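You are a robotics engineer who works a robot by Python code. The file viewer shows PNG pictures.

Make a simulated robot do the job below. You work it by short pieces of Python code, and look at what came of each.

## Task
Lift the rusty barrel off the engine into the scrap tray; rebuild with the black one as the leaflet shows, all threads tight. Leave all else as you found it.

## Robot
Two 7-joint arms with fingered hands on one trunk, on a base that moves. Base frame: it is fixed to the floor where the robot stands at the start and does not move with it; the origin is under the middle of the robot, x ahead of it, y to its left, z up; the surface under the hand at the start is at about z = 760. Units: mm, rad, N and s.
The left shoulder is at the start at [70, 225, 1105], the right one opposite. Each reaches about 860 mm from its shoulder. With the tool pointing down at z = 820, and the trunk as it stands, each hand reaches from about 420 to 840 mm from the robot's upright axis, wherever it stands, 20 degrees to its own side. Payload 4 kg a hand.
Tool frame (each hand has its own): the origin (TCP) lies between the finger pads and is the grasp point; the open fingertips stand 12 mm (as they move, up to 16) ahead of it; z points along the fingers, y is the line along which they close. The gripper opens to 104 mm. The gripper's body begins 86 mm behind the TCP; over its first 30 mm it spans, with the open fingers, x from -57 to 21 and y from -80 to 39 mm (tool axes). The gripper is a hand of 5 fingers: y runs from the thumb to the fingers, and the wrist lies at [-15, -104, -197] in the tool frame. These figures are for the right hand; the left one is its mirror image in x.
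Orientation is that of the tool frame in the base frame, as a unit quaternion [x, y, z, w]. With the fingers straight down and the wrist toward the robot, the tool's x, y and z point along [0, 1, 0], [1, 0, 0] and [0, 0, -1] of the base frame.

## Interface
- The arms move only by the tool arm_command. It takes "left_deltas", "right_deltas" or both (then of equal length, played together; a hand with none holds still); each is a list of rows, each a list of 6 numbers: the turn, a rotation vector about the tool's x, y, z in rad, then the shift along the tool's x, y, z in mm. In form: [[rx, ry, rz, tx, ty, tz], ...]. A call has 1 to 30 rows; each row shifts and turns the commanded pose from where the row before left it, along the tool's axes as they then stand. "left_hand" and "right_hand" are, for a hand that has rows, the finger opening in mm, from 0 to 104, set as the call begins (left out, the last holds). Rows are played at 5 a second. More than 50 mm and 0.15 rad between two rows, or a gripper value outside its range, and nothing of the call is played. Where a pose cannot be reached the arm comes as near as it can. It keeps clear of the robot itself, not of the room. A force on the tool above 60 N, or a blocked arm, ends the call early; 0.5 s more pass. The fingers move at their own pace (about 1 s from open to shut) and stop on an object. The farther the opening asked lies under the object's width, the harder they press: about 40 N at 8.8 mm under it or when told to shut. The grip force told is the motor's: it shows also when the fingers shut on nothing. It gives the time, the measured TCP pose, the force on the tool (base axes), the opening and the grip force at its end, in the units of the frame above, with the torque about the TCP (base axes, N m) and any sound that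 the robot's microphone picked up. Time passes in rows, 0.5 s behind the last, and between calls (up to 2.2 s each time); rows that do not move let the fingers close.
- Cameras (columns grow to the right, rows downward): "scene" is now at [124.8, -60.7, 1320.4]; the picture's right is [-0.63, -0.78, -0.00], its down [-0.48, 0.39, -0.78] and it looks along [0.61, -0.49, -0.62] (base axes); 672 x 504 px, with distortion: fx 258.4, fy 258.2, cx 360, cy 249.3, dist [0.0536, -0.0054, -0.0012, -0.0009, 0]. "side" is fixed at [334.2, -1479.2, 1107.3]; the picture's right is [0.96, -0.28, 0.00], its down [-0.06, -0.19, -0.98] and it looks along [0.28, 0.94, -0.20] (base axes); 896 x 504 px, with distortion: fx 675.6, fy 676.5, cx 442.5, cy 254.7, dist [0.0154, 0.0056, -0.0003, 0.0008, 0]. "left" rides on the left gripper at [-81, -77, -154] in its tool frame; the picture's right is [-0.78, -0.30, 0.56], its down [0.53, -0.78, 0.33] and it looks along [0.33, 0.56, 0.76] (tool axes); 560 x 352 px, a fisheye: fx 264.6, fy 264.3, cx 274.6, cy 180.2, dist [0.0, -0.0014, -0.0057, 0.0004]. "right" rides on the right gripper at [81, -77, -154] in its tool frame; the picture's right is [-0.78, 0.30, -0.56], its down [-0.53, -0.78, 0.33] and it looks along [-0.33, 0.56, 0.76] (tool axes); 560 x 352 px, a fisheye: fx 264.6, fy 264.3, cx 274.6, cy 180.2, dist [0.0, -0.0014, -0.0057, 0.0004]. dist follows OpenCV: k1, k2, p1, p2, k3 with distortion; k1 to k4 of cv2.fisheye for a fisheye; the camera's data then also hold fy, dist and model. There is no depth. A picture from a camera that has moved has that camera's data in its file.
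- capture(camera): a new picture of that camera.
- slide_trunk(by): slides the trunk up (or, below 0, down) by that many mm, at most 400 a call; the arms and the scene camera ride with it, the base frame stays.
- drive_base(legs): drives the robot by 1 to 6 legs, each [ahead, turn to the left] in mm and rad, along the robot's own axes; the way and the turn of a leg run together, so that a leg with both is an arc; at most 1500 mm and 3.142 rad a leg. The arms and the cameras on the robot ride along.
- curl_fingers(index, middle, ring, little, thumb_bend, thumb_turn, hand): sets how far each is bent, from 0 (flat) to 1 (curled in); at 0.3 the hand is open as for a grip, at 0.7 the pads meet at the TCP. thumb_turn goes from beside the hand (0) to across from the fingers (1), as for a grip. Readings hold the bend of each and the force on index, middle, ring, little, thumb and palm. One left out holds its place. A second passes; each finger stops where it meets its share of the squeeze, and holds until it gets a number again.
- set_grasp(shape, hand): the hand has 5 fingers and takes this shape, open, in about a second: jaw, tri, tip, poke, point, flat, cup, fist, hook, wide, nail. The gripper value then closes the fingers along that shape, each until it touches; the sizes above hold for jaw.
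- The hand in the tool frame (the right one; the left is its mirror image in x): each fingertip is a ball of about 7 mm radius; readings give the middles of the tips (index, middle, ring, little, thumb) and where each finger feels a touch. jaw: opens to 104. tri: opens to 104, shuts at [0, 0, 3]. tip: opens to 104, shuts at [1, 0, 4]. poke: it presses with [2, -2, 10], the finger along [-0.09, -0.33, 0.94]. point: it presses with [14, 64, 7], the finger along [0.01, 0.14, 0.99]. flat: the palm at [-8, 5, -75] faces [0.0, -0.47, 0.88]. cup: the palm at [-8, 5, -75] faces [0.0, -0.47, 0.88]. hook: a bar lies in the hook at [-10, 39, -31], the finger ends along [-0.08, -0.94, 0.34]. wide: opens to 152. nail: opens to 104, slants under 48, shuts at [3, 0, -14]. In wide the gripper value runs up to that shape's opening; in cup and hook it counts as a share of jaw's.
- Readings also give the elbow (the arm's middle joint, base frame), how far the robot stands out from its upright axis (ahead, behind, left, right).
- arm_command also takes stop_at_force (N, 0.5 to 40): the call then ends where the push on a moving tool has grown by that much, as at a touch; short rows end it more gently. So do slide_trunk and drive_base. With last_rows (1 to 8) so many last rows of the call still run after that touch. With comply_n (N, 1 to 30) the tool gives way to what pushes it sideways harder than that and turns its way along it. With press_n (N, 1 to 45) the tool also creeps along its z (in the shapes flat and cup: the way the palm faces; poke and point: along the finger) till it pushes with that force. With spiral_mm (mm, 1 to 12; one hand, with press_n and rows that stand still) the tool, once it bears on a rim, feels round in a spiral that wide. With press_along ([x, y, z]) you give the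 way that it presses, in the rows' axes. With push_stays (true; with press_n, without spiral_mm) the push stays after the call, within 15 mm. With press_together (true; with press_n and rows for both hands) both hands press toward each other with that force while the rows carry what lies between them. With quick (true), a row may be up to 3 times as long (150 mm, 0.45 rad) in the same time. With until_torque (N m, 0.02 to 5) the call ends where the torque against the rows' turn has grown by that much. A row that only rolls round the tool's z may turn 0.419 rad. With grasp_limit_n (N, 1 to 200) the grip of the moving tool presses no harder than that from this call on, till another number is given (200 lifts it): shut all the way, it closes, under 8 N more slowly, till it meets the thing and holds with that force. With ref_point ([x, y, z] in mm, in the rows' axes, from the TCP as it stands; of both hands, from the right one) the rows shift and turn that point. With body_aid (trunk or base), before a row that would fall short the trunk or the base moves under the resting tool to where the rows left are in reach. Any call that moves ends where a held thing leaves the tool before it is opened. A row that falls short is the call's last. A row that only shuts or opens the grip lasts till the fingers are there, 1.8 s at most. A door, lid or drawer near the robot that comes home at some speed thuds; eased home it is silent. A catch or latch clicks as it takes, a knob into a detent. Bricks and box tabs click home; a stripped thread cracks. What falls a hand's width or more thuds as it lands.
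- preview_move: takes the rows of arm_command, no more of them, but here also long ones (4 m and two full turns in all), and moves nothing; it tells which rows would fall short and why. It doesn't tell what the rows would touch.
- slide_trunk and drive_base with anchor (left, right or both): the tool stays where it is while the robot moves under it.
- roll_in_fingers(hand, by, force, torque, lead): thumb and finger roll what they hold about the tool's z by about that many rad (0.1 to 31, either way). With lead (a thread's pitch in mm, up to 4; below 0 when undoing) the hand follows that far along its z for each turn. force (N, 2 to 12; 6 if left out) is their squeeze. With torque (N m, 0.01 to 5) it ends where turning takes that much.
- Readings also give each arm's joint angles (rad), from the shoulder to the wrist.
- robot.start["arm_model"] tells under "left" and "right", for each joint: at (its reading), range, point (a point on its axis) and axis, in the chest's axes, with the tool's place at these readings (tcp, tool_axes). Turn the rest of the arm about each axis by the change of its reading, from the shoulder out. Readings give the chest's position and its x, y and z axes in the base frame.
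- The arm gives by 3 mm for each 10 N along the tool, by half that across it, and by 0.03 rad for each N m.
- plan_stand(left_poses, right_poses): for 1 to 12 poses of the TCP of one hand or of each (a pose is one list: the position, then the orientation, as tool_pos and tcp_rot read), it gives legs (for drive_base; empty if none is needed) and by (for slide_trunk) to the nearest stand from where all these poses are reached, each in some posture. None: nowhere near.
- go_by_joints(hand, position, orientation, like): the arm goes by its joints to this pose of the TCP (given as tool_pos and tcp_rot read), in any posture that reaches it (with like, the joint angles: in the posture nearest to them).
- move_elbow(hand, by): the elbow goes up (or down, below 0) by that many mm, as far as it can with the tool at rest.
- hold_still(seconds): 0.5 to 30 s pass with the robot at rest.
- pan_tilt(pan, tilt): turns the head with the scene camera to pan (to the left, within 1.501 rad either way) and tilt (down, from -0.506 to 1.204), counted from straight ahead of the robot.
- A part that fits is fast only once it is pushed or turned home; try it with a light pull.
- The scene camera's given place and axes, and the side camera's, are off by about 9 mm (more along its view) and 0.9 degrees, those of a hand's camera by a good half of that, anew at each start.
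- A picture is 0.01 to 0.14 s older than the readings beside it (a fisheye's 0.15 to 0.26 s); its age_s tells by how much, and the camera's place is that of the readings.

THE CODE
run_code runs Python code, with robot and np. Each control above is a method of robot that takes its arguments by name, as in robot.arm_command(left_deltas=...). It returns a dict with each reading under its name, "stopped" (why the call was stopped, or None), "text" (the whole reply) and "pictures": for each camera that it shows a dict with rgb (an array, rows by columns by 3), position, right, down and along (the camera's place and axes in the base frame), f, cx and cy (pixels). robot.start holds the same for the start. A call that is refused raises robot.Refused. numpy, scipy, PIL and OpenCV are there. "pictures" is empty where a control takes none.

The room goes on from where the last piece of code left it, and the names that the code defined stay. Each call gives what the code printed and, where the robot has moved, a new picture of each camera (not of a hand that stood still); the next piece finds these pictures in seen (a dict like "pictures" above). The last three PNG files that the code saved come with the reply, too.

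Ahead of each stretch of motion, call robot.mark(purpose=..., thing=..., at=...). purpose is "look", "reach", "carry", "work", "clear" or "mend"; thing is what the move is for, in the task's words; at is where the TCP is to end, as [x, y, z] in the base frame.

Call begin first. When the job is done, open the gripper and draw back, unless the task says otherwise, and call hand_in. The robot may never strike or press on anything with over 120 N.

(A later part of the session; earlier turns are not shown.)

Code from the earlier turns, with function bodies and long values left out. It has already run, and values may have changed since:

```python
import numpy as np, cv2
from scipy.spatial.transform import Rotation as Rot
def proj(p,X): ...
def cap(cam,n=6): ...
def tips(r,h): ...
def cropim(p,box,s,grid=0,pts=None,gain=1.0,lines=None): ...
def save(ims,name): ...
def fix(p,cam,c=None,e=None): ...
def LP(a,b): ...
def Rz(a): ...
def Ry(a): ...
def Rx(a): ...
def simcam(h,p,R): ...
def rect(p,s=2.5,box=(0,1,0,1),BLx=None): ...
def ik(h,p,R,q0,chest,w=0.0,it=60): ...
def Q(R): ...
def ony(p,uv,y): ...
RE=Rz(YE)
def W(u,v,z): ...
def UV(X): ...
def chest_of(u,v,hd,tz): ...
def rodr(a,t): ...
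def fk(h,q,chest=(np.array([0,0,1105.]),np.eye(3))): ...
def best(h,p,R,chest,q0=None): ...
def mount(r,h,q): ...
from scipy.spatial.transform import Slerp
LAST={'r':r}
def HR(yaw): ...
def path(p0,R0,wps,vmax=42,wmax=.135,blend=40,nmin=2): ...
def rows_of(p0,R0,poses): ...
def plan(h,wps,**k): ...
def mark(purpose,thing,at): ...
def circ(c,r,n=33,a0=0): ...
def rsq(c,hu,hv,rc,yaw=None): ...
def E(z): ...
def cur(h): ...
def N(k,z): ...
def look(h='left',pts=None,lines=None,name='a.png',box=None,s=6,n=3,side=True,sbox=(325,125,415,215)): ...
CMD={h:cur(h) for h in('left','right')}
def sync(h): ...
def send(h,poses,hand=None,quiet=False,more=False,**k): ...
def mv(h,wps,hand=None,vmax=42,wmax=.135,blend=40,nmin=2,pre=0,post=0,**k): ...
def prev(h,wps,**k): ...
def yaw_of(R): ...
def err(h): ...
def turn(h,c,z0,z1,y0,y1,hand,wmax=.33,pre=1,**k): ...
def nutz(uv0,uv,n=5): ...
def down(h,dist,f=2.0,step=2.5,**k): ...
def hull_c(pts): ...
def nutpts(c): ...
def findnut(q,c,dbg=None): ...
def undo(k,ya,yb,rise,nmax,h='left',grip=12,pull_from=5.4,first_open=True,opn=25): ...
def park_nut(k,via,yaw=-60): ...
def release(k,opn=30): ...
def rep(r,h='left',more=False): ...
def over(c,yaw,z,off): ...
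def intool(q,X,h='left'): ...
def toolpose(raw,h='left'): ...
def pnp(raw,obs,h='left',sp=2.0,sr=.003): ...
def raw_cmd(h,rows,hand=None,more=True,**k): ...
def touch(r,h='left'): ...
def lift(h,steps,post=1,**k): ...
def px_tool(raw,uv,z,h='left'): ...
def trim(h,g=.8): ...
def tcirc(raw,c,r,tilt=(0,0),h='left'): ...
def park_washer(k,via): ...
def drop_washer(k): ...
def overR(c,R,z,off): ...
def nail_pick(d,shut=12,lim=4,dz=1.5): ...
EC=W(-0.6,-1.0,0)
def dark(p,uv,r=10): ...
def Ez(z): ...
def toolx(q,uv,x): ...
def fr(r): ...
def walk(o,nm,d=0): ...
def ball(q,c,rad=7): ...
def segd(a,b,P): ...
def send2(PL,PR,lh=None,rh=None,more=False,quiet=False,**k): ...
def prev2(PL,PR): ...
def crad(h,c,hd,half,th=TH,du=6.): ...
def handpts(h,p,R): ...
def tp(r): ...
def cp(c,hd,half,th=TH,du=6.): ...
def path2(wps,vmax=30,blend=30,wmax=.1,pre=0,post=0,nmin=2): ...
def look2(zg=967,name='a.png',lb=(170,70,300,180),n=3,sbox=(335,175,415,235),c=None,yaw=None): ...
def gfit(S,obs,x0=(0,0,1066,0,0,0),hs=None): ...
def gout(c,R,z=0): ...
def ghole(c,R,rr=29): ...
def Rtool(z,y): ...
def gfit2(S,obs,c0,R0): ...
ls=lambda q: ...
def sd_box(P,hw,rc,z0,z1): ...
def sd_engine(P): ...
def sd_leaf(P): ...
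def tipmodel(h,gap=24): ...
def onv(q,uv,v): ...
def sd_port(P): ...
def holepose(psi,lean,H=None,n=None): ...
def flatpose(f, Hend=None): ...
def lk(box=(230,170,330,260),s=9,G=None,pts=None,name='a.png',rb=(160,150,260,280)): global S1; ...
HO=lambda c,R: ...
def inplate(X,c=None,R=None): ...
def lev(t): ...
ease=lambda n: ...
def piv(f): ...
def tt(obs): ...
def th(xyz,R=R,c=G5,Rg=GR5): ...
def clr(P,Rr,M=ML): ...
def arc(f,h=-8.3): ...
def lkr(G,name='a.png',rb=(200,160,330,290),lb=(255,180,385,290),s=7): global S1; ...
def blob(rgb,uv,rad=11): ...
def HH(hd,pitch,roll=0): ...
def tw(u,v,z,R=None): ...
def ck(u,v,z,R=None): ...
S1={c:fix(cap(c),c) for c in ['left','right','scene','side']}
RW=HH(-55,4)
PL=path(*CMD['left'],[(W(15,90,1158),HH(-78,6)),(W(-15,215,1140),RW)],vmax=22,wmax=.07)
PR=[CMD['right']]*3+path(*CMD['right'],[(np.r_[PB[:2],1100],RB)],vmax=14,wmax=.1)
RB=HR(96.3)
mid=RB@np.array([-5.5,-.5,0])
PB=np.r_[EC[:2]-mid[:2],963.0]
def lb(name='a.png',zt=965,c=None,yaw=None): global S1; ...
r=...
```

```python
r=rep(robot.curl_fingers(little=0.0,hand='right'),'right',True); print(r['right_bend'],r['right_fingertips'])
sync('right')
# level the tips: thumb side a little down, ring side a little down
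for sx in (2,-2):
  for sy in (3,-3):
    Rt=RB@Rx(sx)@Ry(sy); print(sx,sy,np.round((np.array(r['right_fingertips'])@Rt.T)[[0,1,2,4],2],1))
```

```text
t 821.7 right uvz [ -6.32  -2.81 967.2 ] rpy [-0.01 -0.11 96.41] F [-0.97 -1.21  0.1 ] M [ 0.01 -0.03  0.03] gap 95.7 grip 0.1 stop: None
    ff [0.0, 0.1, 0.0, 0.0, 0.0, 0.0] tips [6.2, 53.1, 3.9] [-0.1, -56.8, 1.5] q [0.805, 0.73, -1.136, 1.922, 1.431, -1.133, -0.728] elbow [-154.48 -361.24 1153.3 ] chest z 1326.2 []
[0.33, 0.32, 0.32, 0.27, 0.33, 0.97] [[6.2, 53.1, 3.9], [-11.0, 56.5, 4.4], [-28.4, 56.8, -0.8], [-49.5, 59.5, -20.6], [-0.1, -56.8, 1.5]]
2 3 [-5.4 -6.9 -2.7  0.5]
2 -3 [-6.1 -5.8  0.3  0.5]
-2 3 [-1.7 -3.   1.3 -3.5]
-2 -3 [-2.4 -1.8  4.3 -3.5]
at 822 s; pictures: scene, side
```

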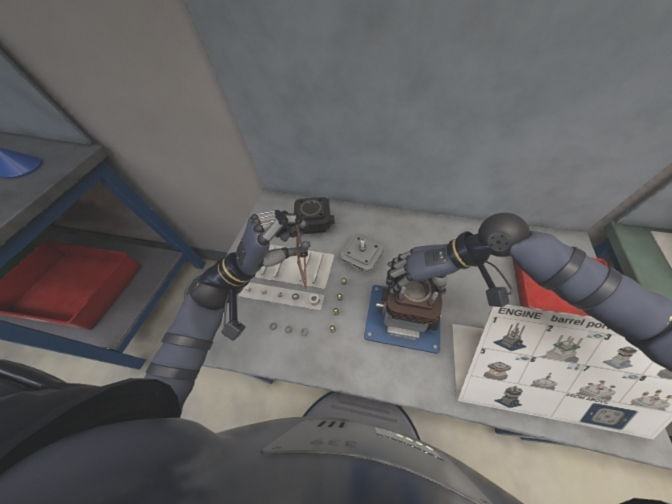

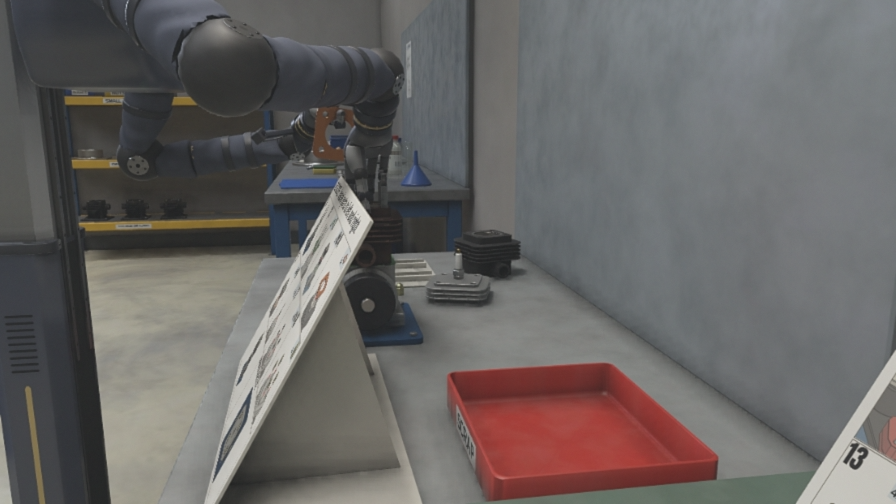

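```python
RB2=RB@Rx(-1.3)@Ry(1.5)
p,R=CMD['right']; tgt=np.r_[PB[:2],p[2]]
ps=[(p+(tgt-p)*t,Slerp([0,1],Rot.from_matrix([R,RB2]))(t).as_matrix()) for t in (.3,.7,1,1,1)]+[(tgt-[0,0,d],RB2) for d in np.arange(1.5,10,1.5)]
r=send('right',ps,stop_at_force=3,more=True); print(r['right_bend'],r['right_fingertips'],touch(r,'right')); print([UV(t) for t in tips(r,'right')])
```

```text
t 827.1 right uvz [ -6.41   0.7  962.  ] rpy [ 1.25 -1.18 96.4 ] F [-0.48 -0.25  0.7 ] M [-0.01 -0.01  0.01] gap 96.1 grip 0.0 stop: stopped in row 11 (right hand): the force on the tool changed by as much as was asked; the commanded pose now 
    ff [0.0, 0.1, 0.0, 0.0, 0.0, 0.0] tips [6.2, 53.1, 3.9] [-0.1, -56.8, 1.5] q [0.796, 0.717, -1.133, 1.888, 1.461, -1.129, -0.754] elbow [-152.71 -362.75 1154.4 ] chest z 1326.2 ['f: [2.094, -2.793]']
[0.33, 0.32, 0.32, 0.07, 0.33, 0.97] [[6.2, 53.1, 3.9], [-11.0, 56.5, 4.4], [-28.4, 56.8, -0.8], [-50.9, 71.8, -31.0], [-0.1, -56.8, 1.5]] []
[array([-18.59,  52.82, 959.21]), array([ -1.89,  58.13, 958.36]), array([ 15.49,  60.3 , 963.14]), array([ 36.95,  77.26, 993.06]), array([ -0.01, -55.71, 959.47])]
at 827 s; pictures: scene, right, side
```

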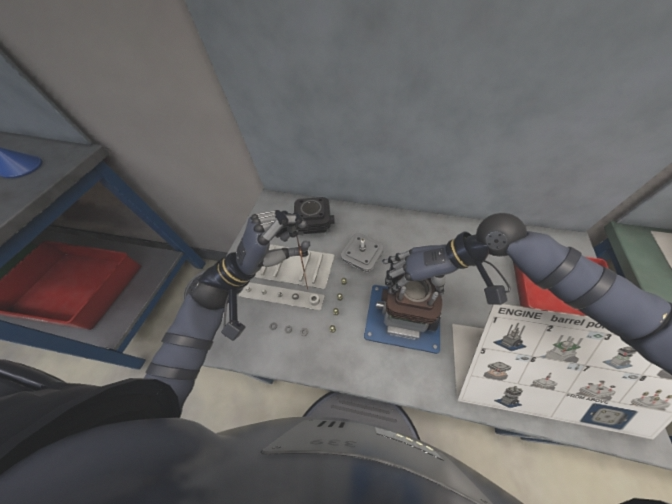

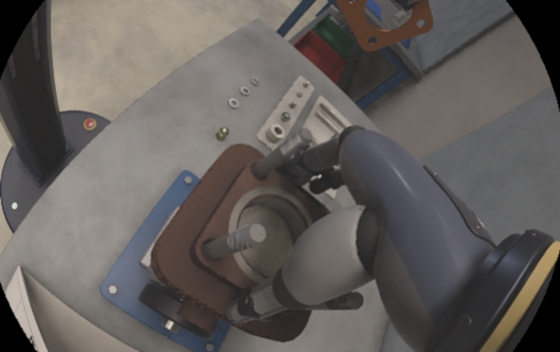

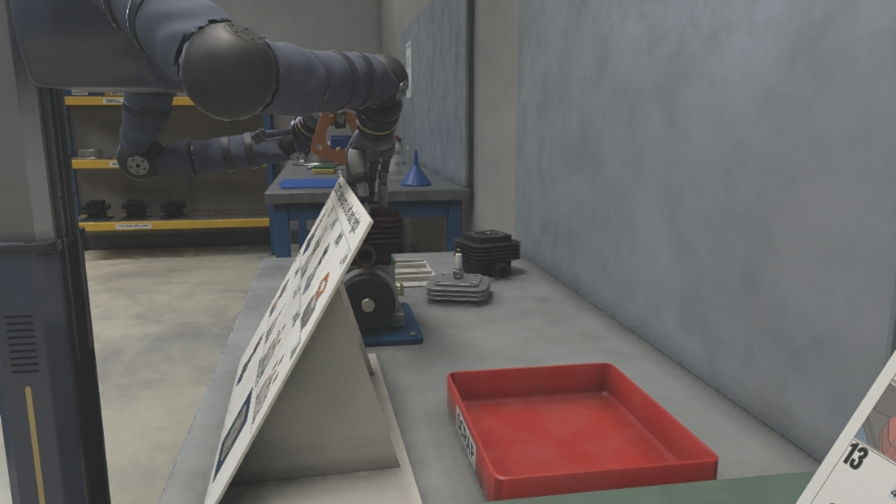

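```python
mark('work','rusty barrel',CMD['right'][0])
p,R=CMD['right']
r=send('right',[(p+RE@[0,-1.5,0.3],R)],grasp_limit_n=200)
r=rep(robot.curl_fingers(index=.75,middle=.75,ring=.75,thumb_bend=.75,hand='right'),'right',True); print(r['right_bend'],r['right_fingertips'],touch(r,'right'))
r=rep(robot.hold_still(seconds=1.0),'right',True); print(r['right_bend'],r['right_fingertips'],touch(r,'right')); print([UV(t) for t in tips(r,'right')])
print(r['left_finger forces'],touch(r))
lb()
```

```text
t 828.2 right uvz [ -5.27  -2.3  961.6 ] rpy [ 1.25 -1.18 96.4 ] F [ 0.32 -0.17  0.3 ] M [-0.02  0.05  0.  ] gap 96.5 grip 0.1 stop: None
t 829.5 right uvz [ -4.27  -1.38 964.2 ] rpy [ 0.95 -1.84 96.63] F [ 1.58 -2.44 10.3 ] M [ 0.5  -0.25  0.01] gap 76.1 grip 24.9 stop: None
    ff [19.1, 15.4, 14.7, 0.0, 0.0, 0.0] tips [13.6, 45.1, 6.0] [11.0, -45.2, 5.4] q [0.798, 0.723, -1.126, 1.887, 1.477, -1.129, -0.77] elbow [-154.03 -360.79 1150.4 ] chest z 1324.8 []
[0.38, 0.43, 0.45, 0.0, 0.35, 0.93] [[13.6, 45.1, 6.0], [-13.3, 42.3, 5.0], [-34.0, 39.5, 2.7], [-52.3, 76.4, -36.0], [11.0, -45.2, 5.4]] ['right_touch: [[12.6, 43.5, 0.2], [-12.7, 40.9, 5.6], [-34.2, 38.1, 2.0], -, -]']
t 830.6 right uvz [ -3.64   3.01 963.4 ] rpy [ 0.74 -1.58 96.75] F [1.93 5.34 5.1 ] M [-0.13  0.15  0.16] gap 74.8 grip 33.2 stop: None
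    ff [13.3, 10.8, 10.4, 0.0, 32.2, 0.0] tips [11.7, 41.5, 6.6] [11.4, -48.1, 4.0] q [0.796, 0.719, -1.129, 1.89, 1.466, -1.124, -0.766] elbow [-154.55 -360.64 1151.1 ] chest z 1325.3 []
[0.4, 0.46, 0.47, 0.0, 0.35, 0.93] [[11.7, 41.5, 6.6], [-12.8, 39.2, 4.4], [-33.1, 36.0, 0.8], [-52.3, 76.4, -36.0], [11.4, -48.1, 4.0]] ['right_touch: [[13.1, 40.9, 2.3], [-11.8, 38.4, 4.3], [-33.6, 35.5, 0.5], -, [10.1, -46.5, -1.0]]']
[array([-20.26,  42.99, 958.07]), array([  4.38,  43.54, 959.82]), array([ 24.98,  42.67, 963.01]), array([  39.99,   84.16, 1000.54]), array([ -9.39, -45.98, 958.33])]
[0.1, 0.1, 0.0, 0.0, 0.1, 0.1] []
at 831 s; pictures: scene, right, side, a.png, b.png
```

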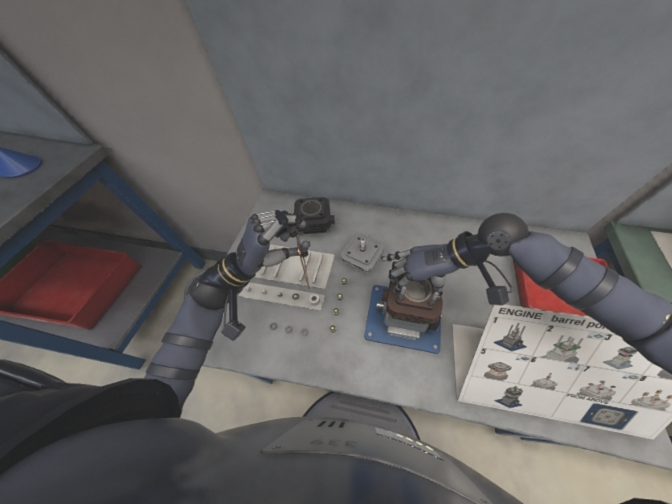

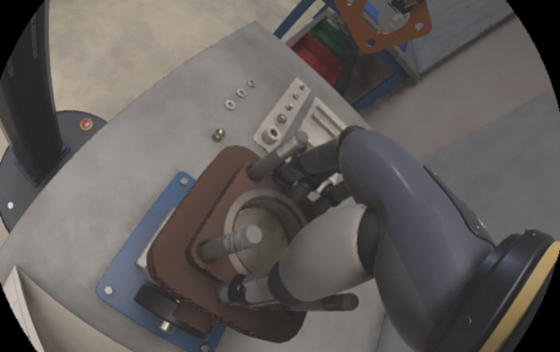

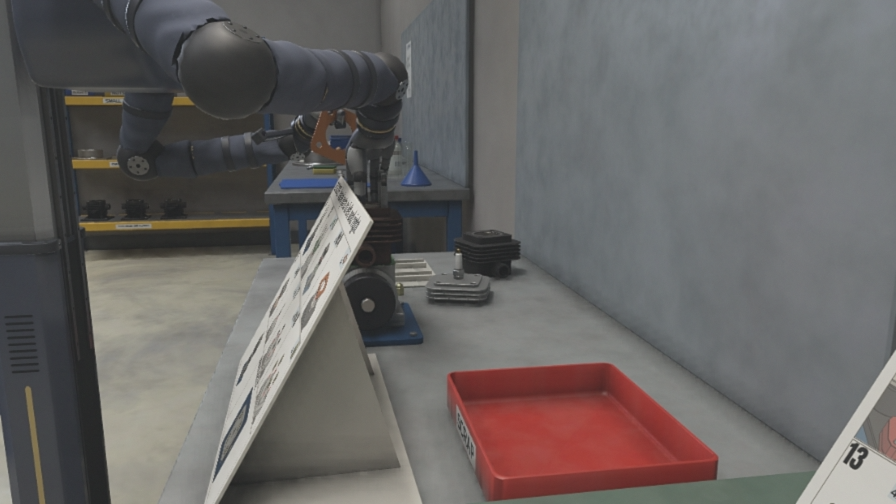

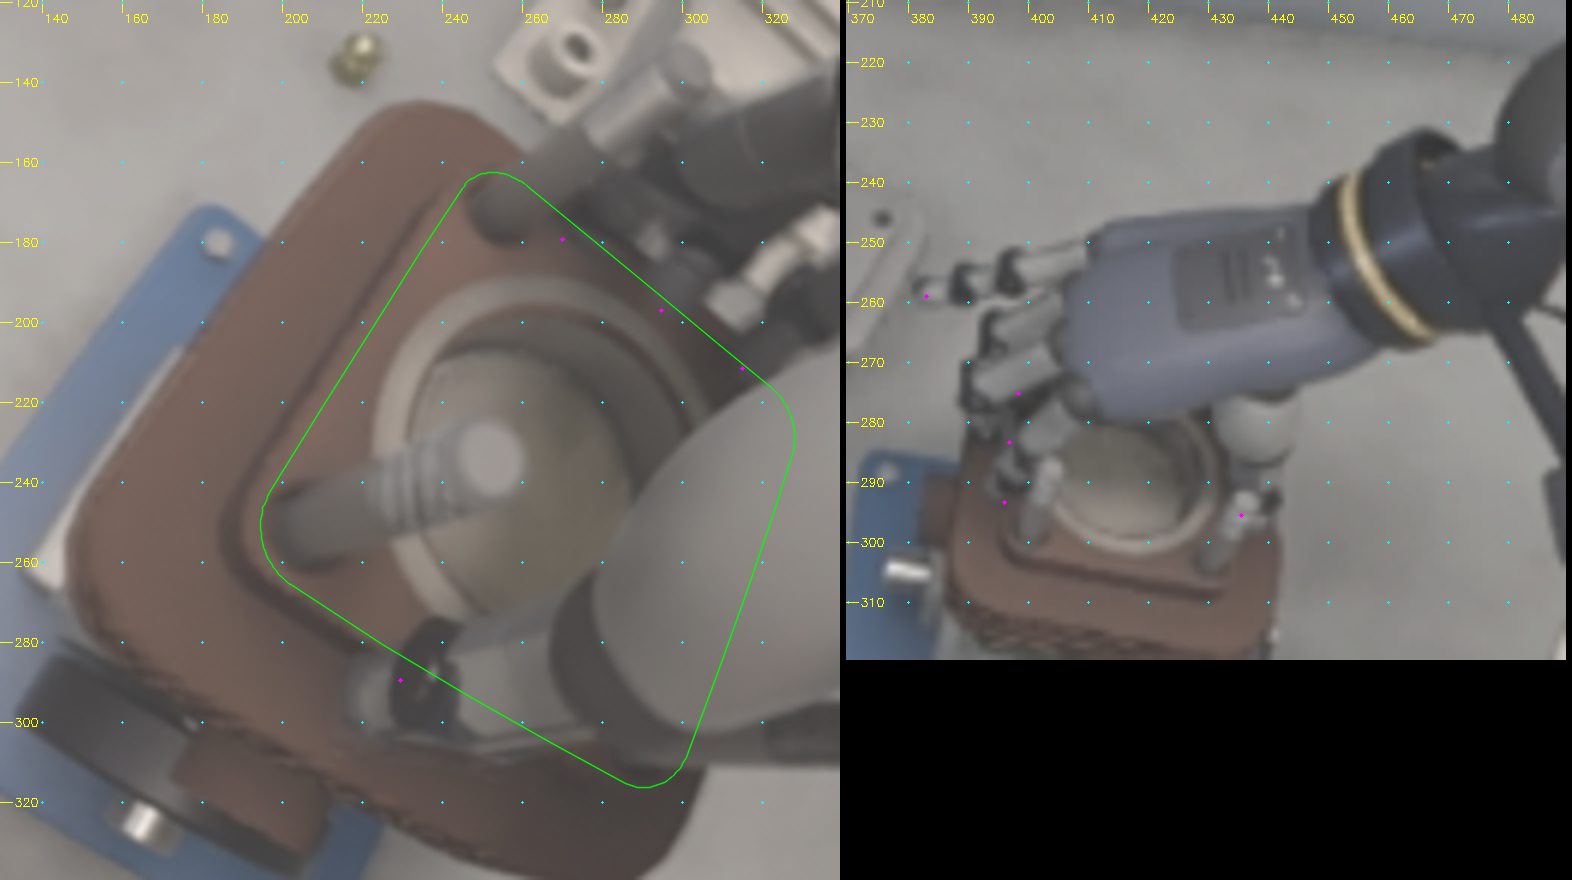

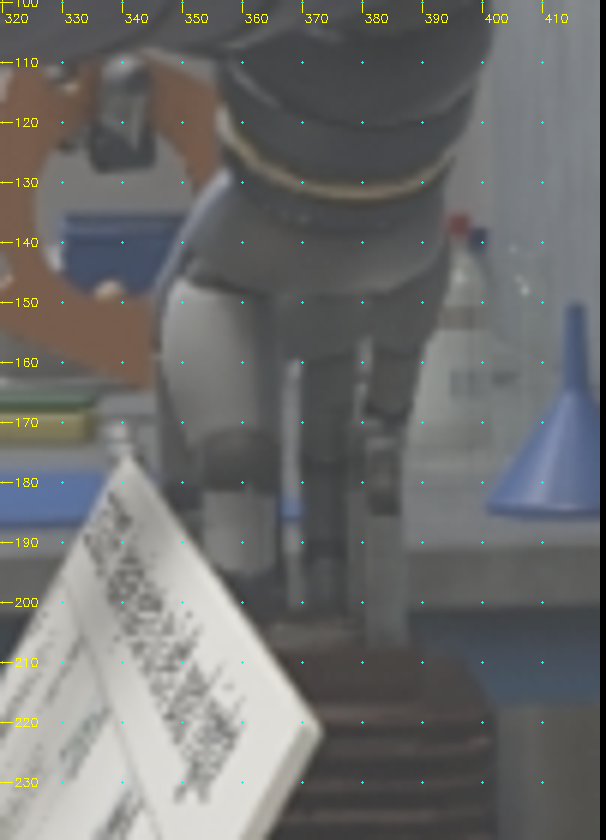

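```python
B0=S1
p,R=CMD['right']
ps=[(p+[0,1.5*min(1,d/6),d],R) for d in (1.5,3.5,6,9,12,14.5,16,16,16,16)]
r=send('right',ps,more=True); print(r['right_fingertips'],touch(r,'right'),r['right_mean force']); print([UV(t) for t in tips(r,'right')])
lb()
save([cropim(B0['side'],(350,165,430,275),6,10,None,1.6),cropim(S1['side'],(350,165,430,275),6,10,None,1.6)],'b.png')
```

```text
t 833.4 right uvz [ -6.92 -11.03 972.1 ] rpy [ 1.66 -1.68 95.93] F [ -3.27 -18.67  -5.9 ] M [ 0.45  0.05 -0.31] gap 67.1 grip 28.7 stop: None
    ff [22.0, 0.0, 0.0, 0.1, 35.3, 0.0] tips [5.1, 48.2, 6.8] [3.8, -34.4, 6.9] q [0.801, 0.744, -1.114, 1.913, 1.484, -1.145, -0.74] elbow [-155.08 -368.65 1153.3 ] chest z 1325.4 ['of: [1.92, -2.793]']
[[5.1, 48.2, 6.8], [-10.0, -2.9, -5.2], [-24.6, -5.5, -8.6], [-54.1, 77.0, -37.1], [3.8, -34.4, 6.9]] ['right_touch: [[7.7, 50.6, 10.5], -, -, -, [4.5, -33.6, 6.7]]'] [-6.02, -17.64, -6.78]
[array([-17.21,  36.52, 966.72]), array([  3.5 , -12.99, 976.9 ]), array([ 18.4 , -14.13, 979.76]), array([  40.18,   70.33, 1009.43]), array([ -7.39, -45.48, 964.44])]
at 835 s; pictures: scene, right, left, side, a.png, b.png
```

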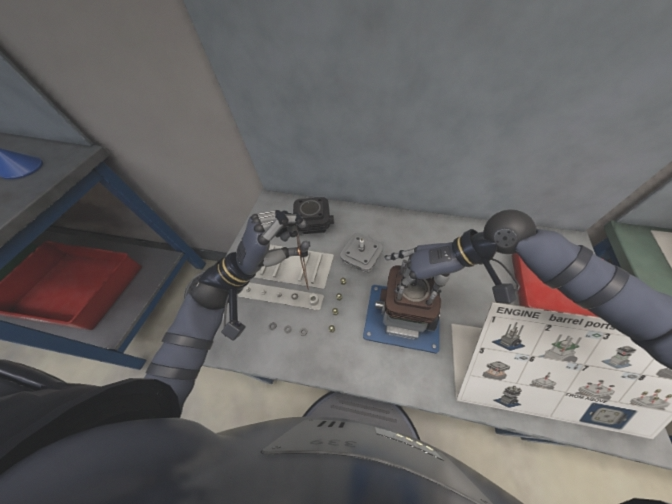

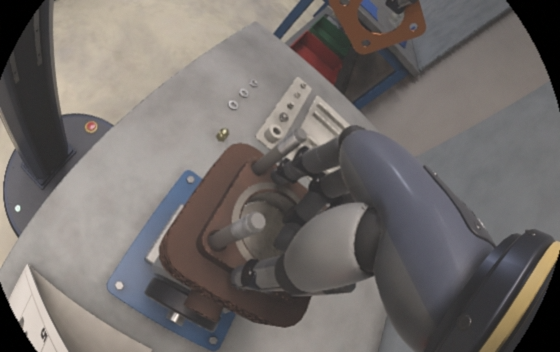

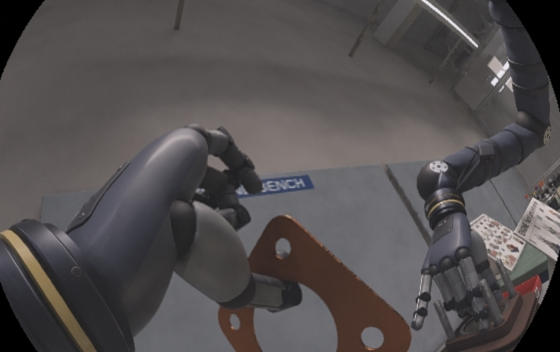

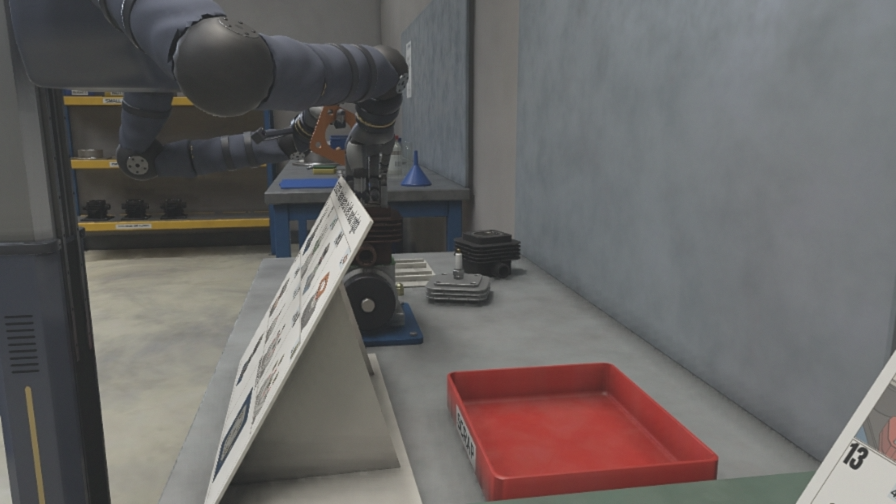

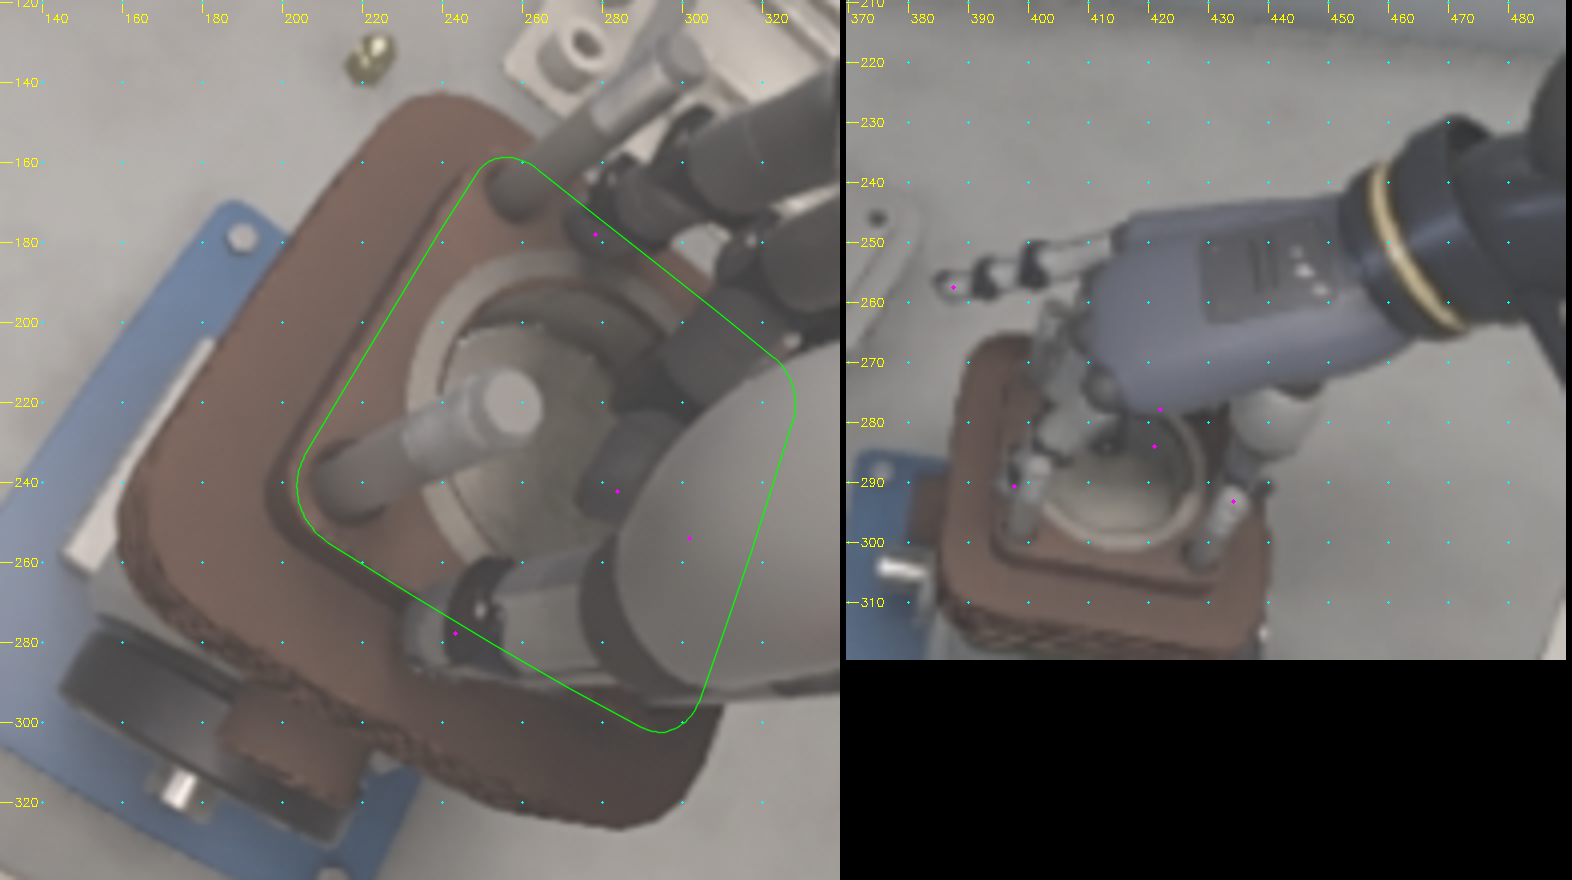

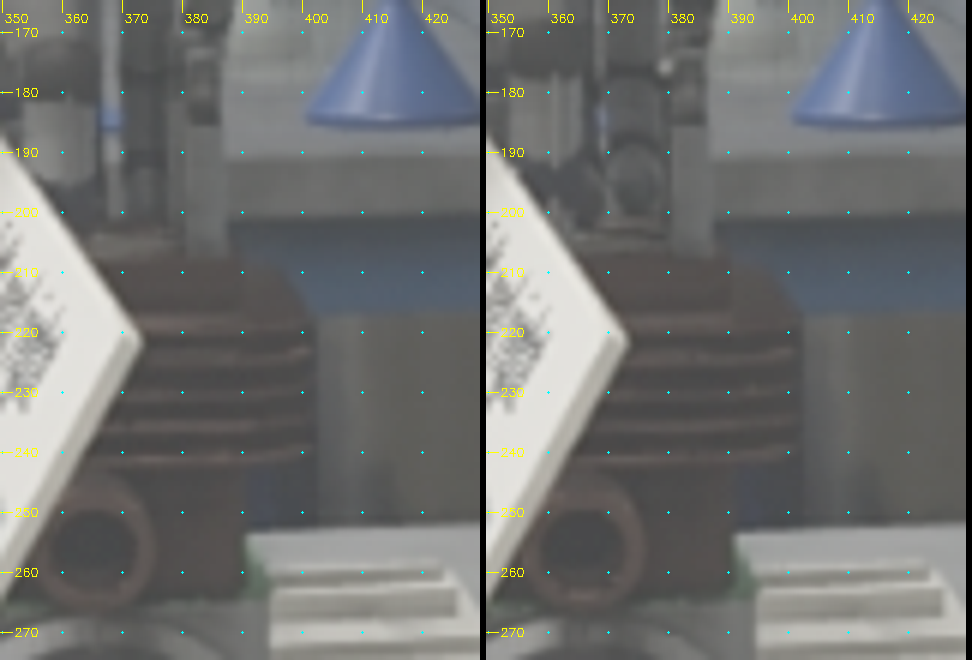

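```python
mark('clear','rusty barrel',CMD['right'][0]+[0,0,70])
p,R=CMD['right']
r=send('right',[(p+RE@[0,-3,d],R) for d in (3,10,22,36,50,62,70,70)],hand=100,more=True); print(r['right_fingertips'],touch(r,'right'))
lb()
S1['left']=fix(cap('left'),'left')
save([cropim(S1['left'],(180,170,460,352),4,20,None,1.3)],'b.png')
```

```text
t 836.6 right uvz [  -6.95   -3.49 1050.1 ] rpy [ 1.23 -1.41 96.51] F [-0.56  0.54  0.4 ] M [ 0.01  0.01 -0.01] gap 95.5 grip 0.0 stop: None
    ff [0.0, 0.0, 0.1, 0.1, 0.0, 0.2] tips [5.8, 56.2, 2.6] [0.3, -57.5, 1.7] q [0.923, 0.747, -1.047, 2.004, 1.567, -1.26, -0.621] elbow [-136.77 -369.54 1179.1 ] chest z 1326.1 ['f: [2.967, -2.793]']
[[5.8, 56.2, 2.6], [-11.7, 56.6, 4.3], [-27.8, 56.8, -0.4], [-43.9, 53.3, -16.6], [0.3, -57.5, 1.7]] []
at 841 s; pictures: scene, right, left, side, a.png, b.png
```

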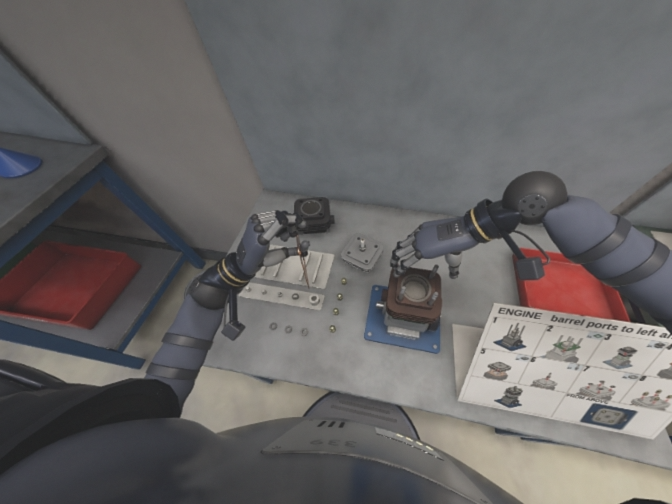

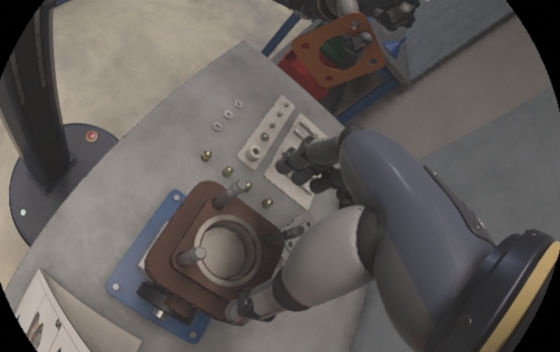

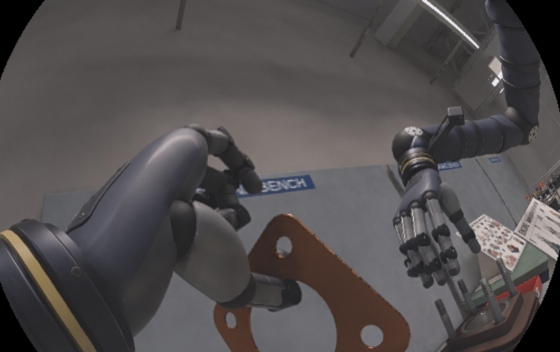

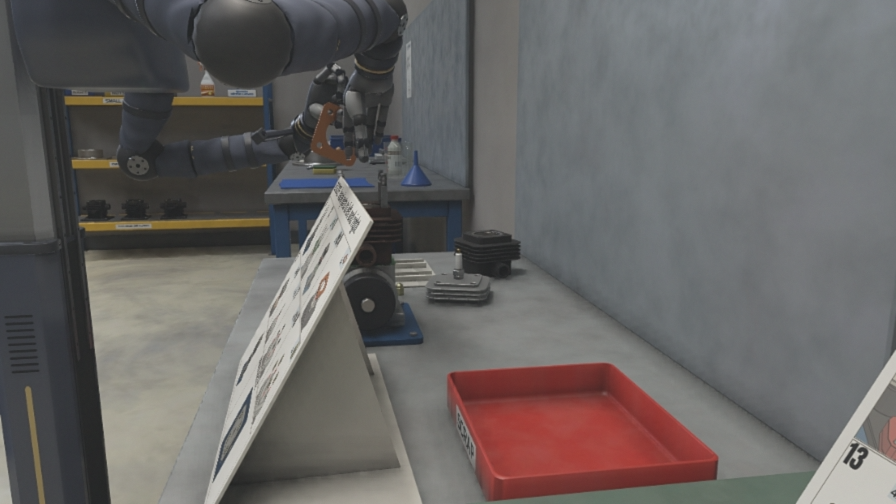

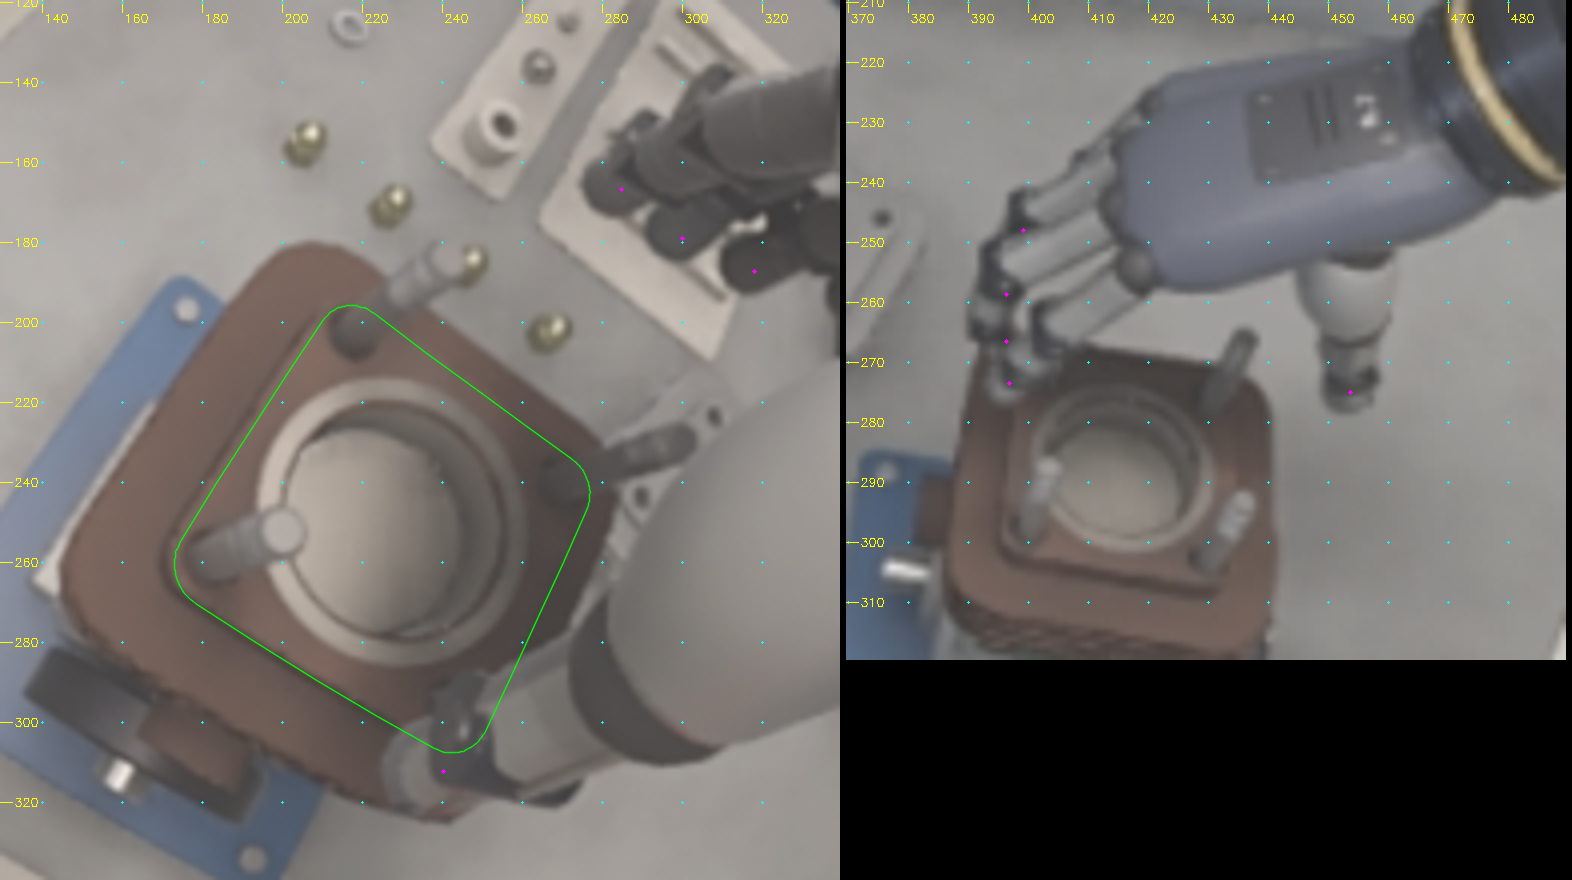

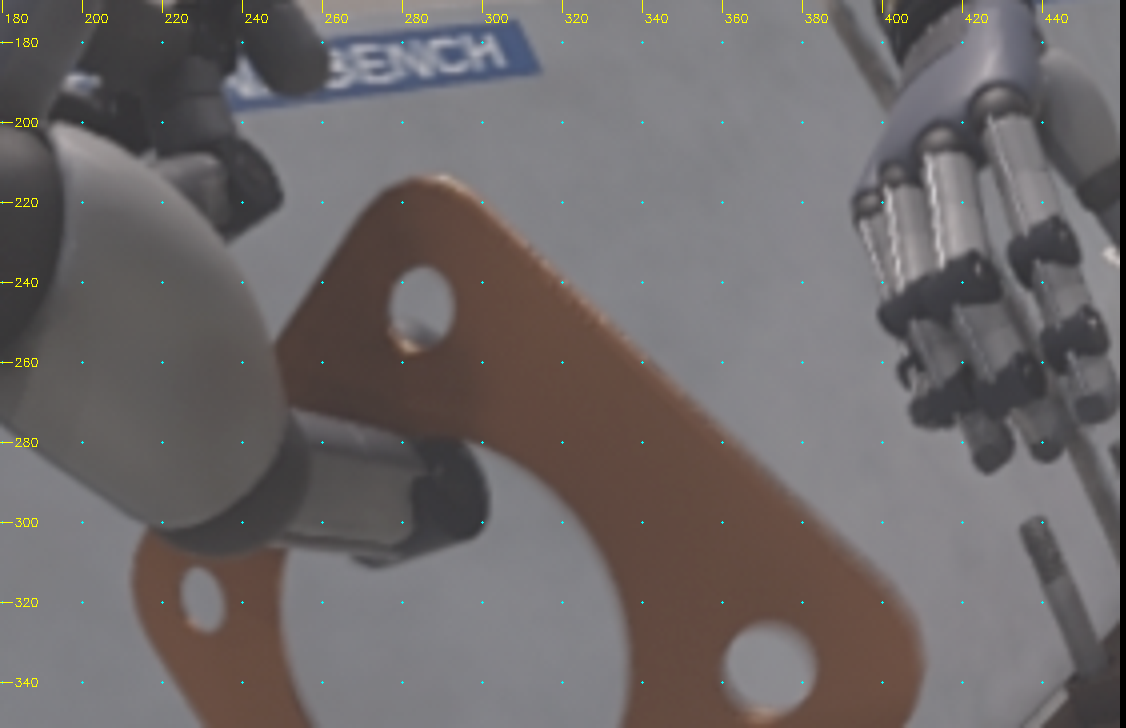

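```python
mark('reach','rusty barrel',CMD['right'][0])
r=rep(robot.set_grasp(shape='hook',hand='right'),'right',True); print(r['right_fingertips'],r['right_bend'])
S1={c:fix(cap(c),c) for c in ['left','right','scene','side']}; T=tips(r,'right')
save([cropim(S1['right'],(170,90,380,330),4,10,proj(S1['right'],T),1.3),cropim(S1['scene'],(375,195,485,295),8,10,proj(S1['scene'],T),1.3)],'a.png')
save([cropim(S1['left'],(375,150,505,310),6,10,proj(S1['left'],T),1.4),cropim(S1['side'],(310,70,420,180),8,10,None,1.4)],'b.png')
```

```text
t 842.4 right uvz [  -6.75   -3.47 1049.9 ] rpy [ 1.21 -1.52 96.4 ] F [-0.62 -0.77  0.  ] M [-0.    0.01 -0.01] gap 39.9 grip 0.0 stop: None
    ff [0.0, 0.1, 0.1, 0.0, 0.0, 0.1] tips [7.9, 33.6, -16.4] [49.4, 49.2, -40.2] q [0.923, 0.747, -1.047, 2.002, 1.567, -1.26, -0.621] elbow [-136.77 -369.54 1179.1 ] chest z 1326.1 []
[[7.9, 33.6, -16.4], [-9.7, 37.8, -9.9], [-27.7, 33.1, -13.2], [-47.8, 25.4, -27.2], [49.4, 49.2, -40.2]] [0.58, 0.51, 0.55, 0.62, 0.35, 0.15]
at 843 s; pictures: scene, right, side, a.png, b.png
```

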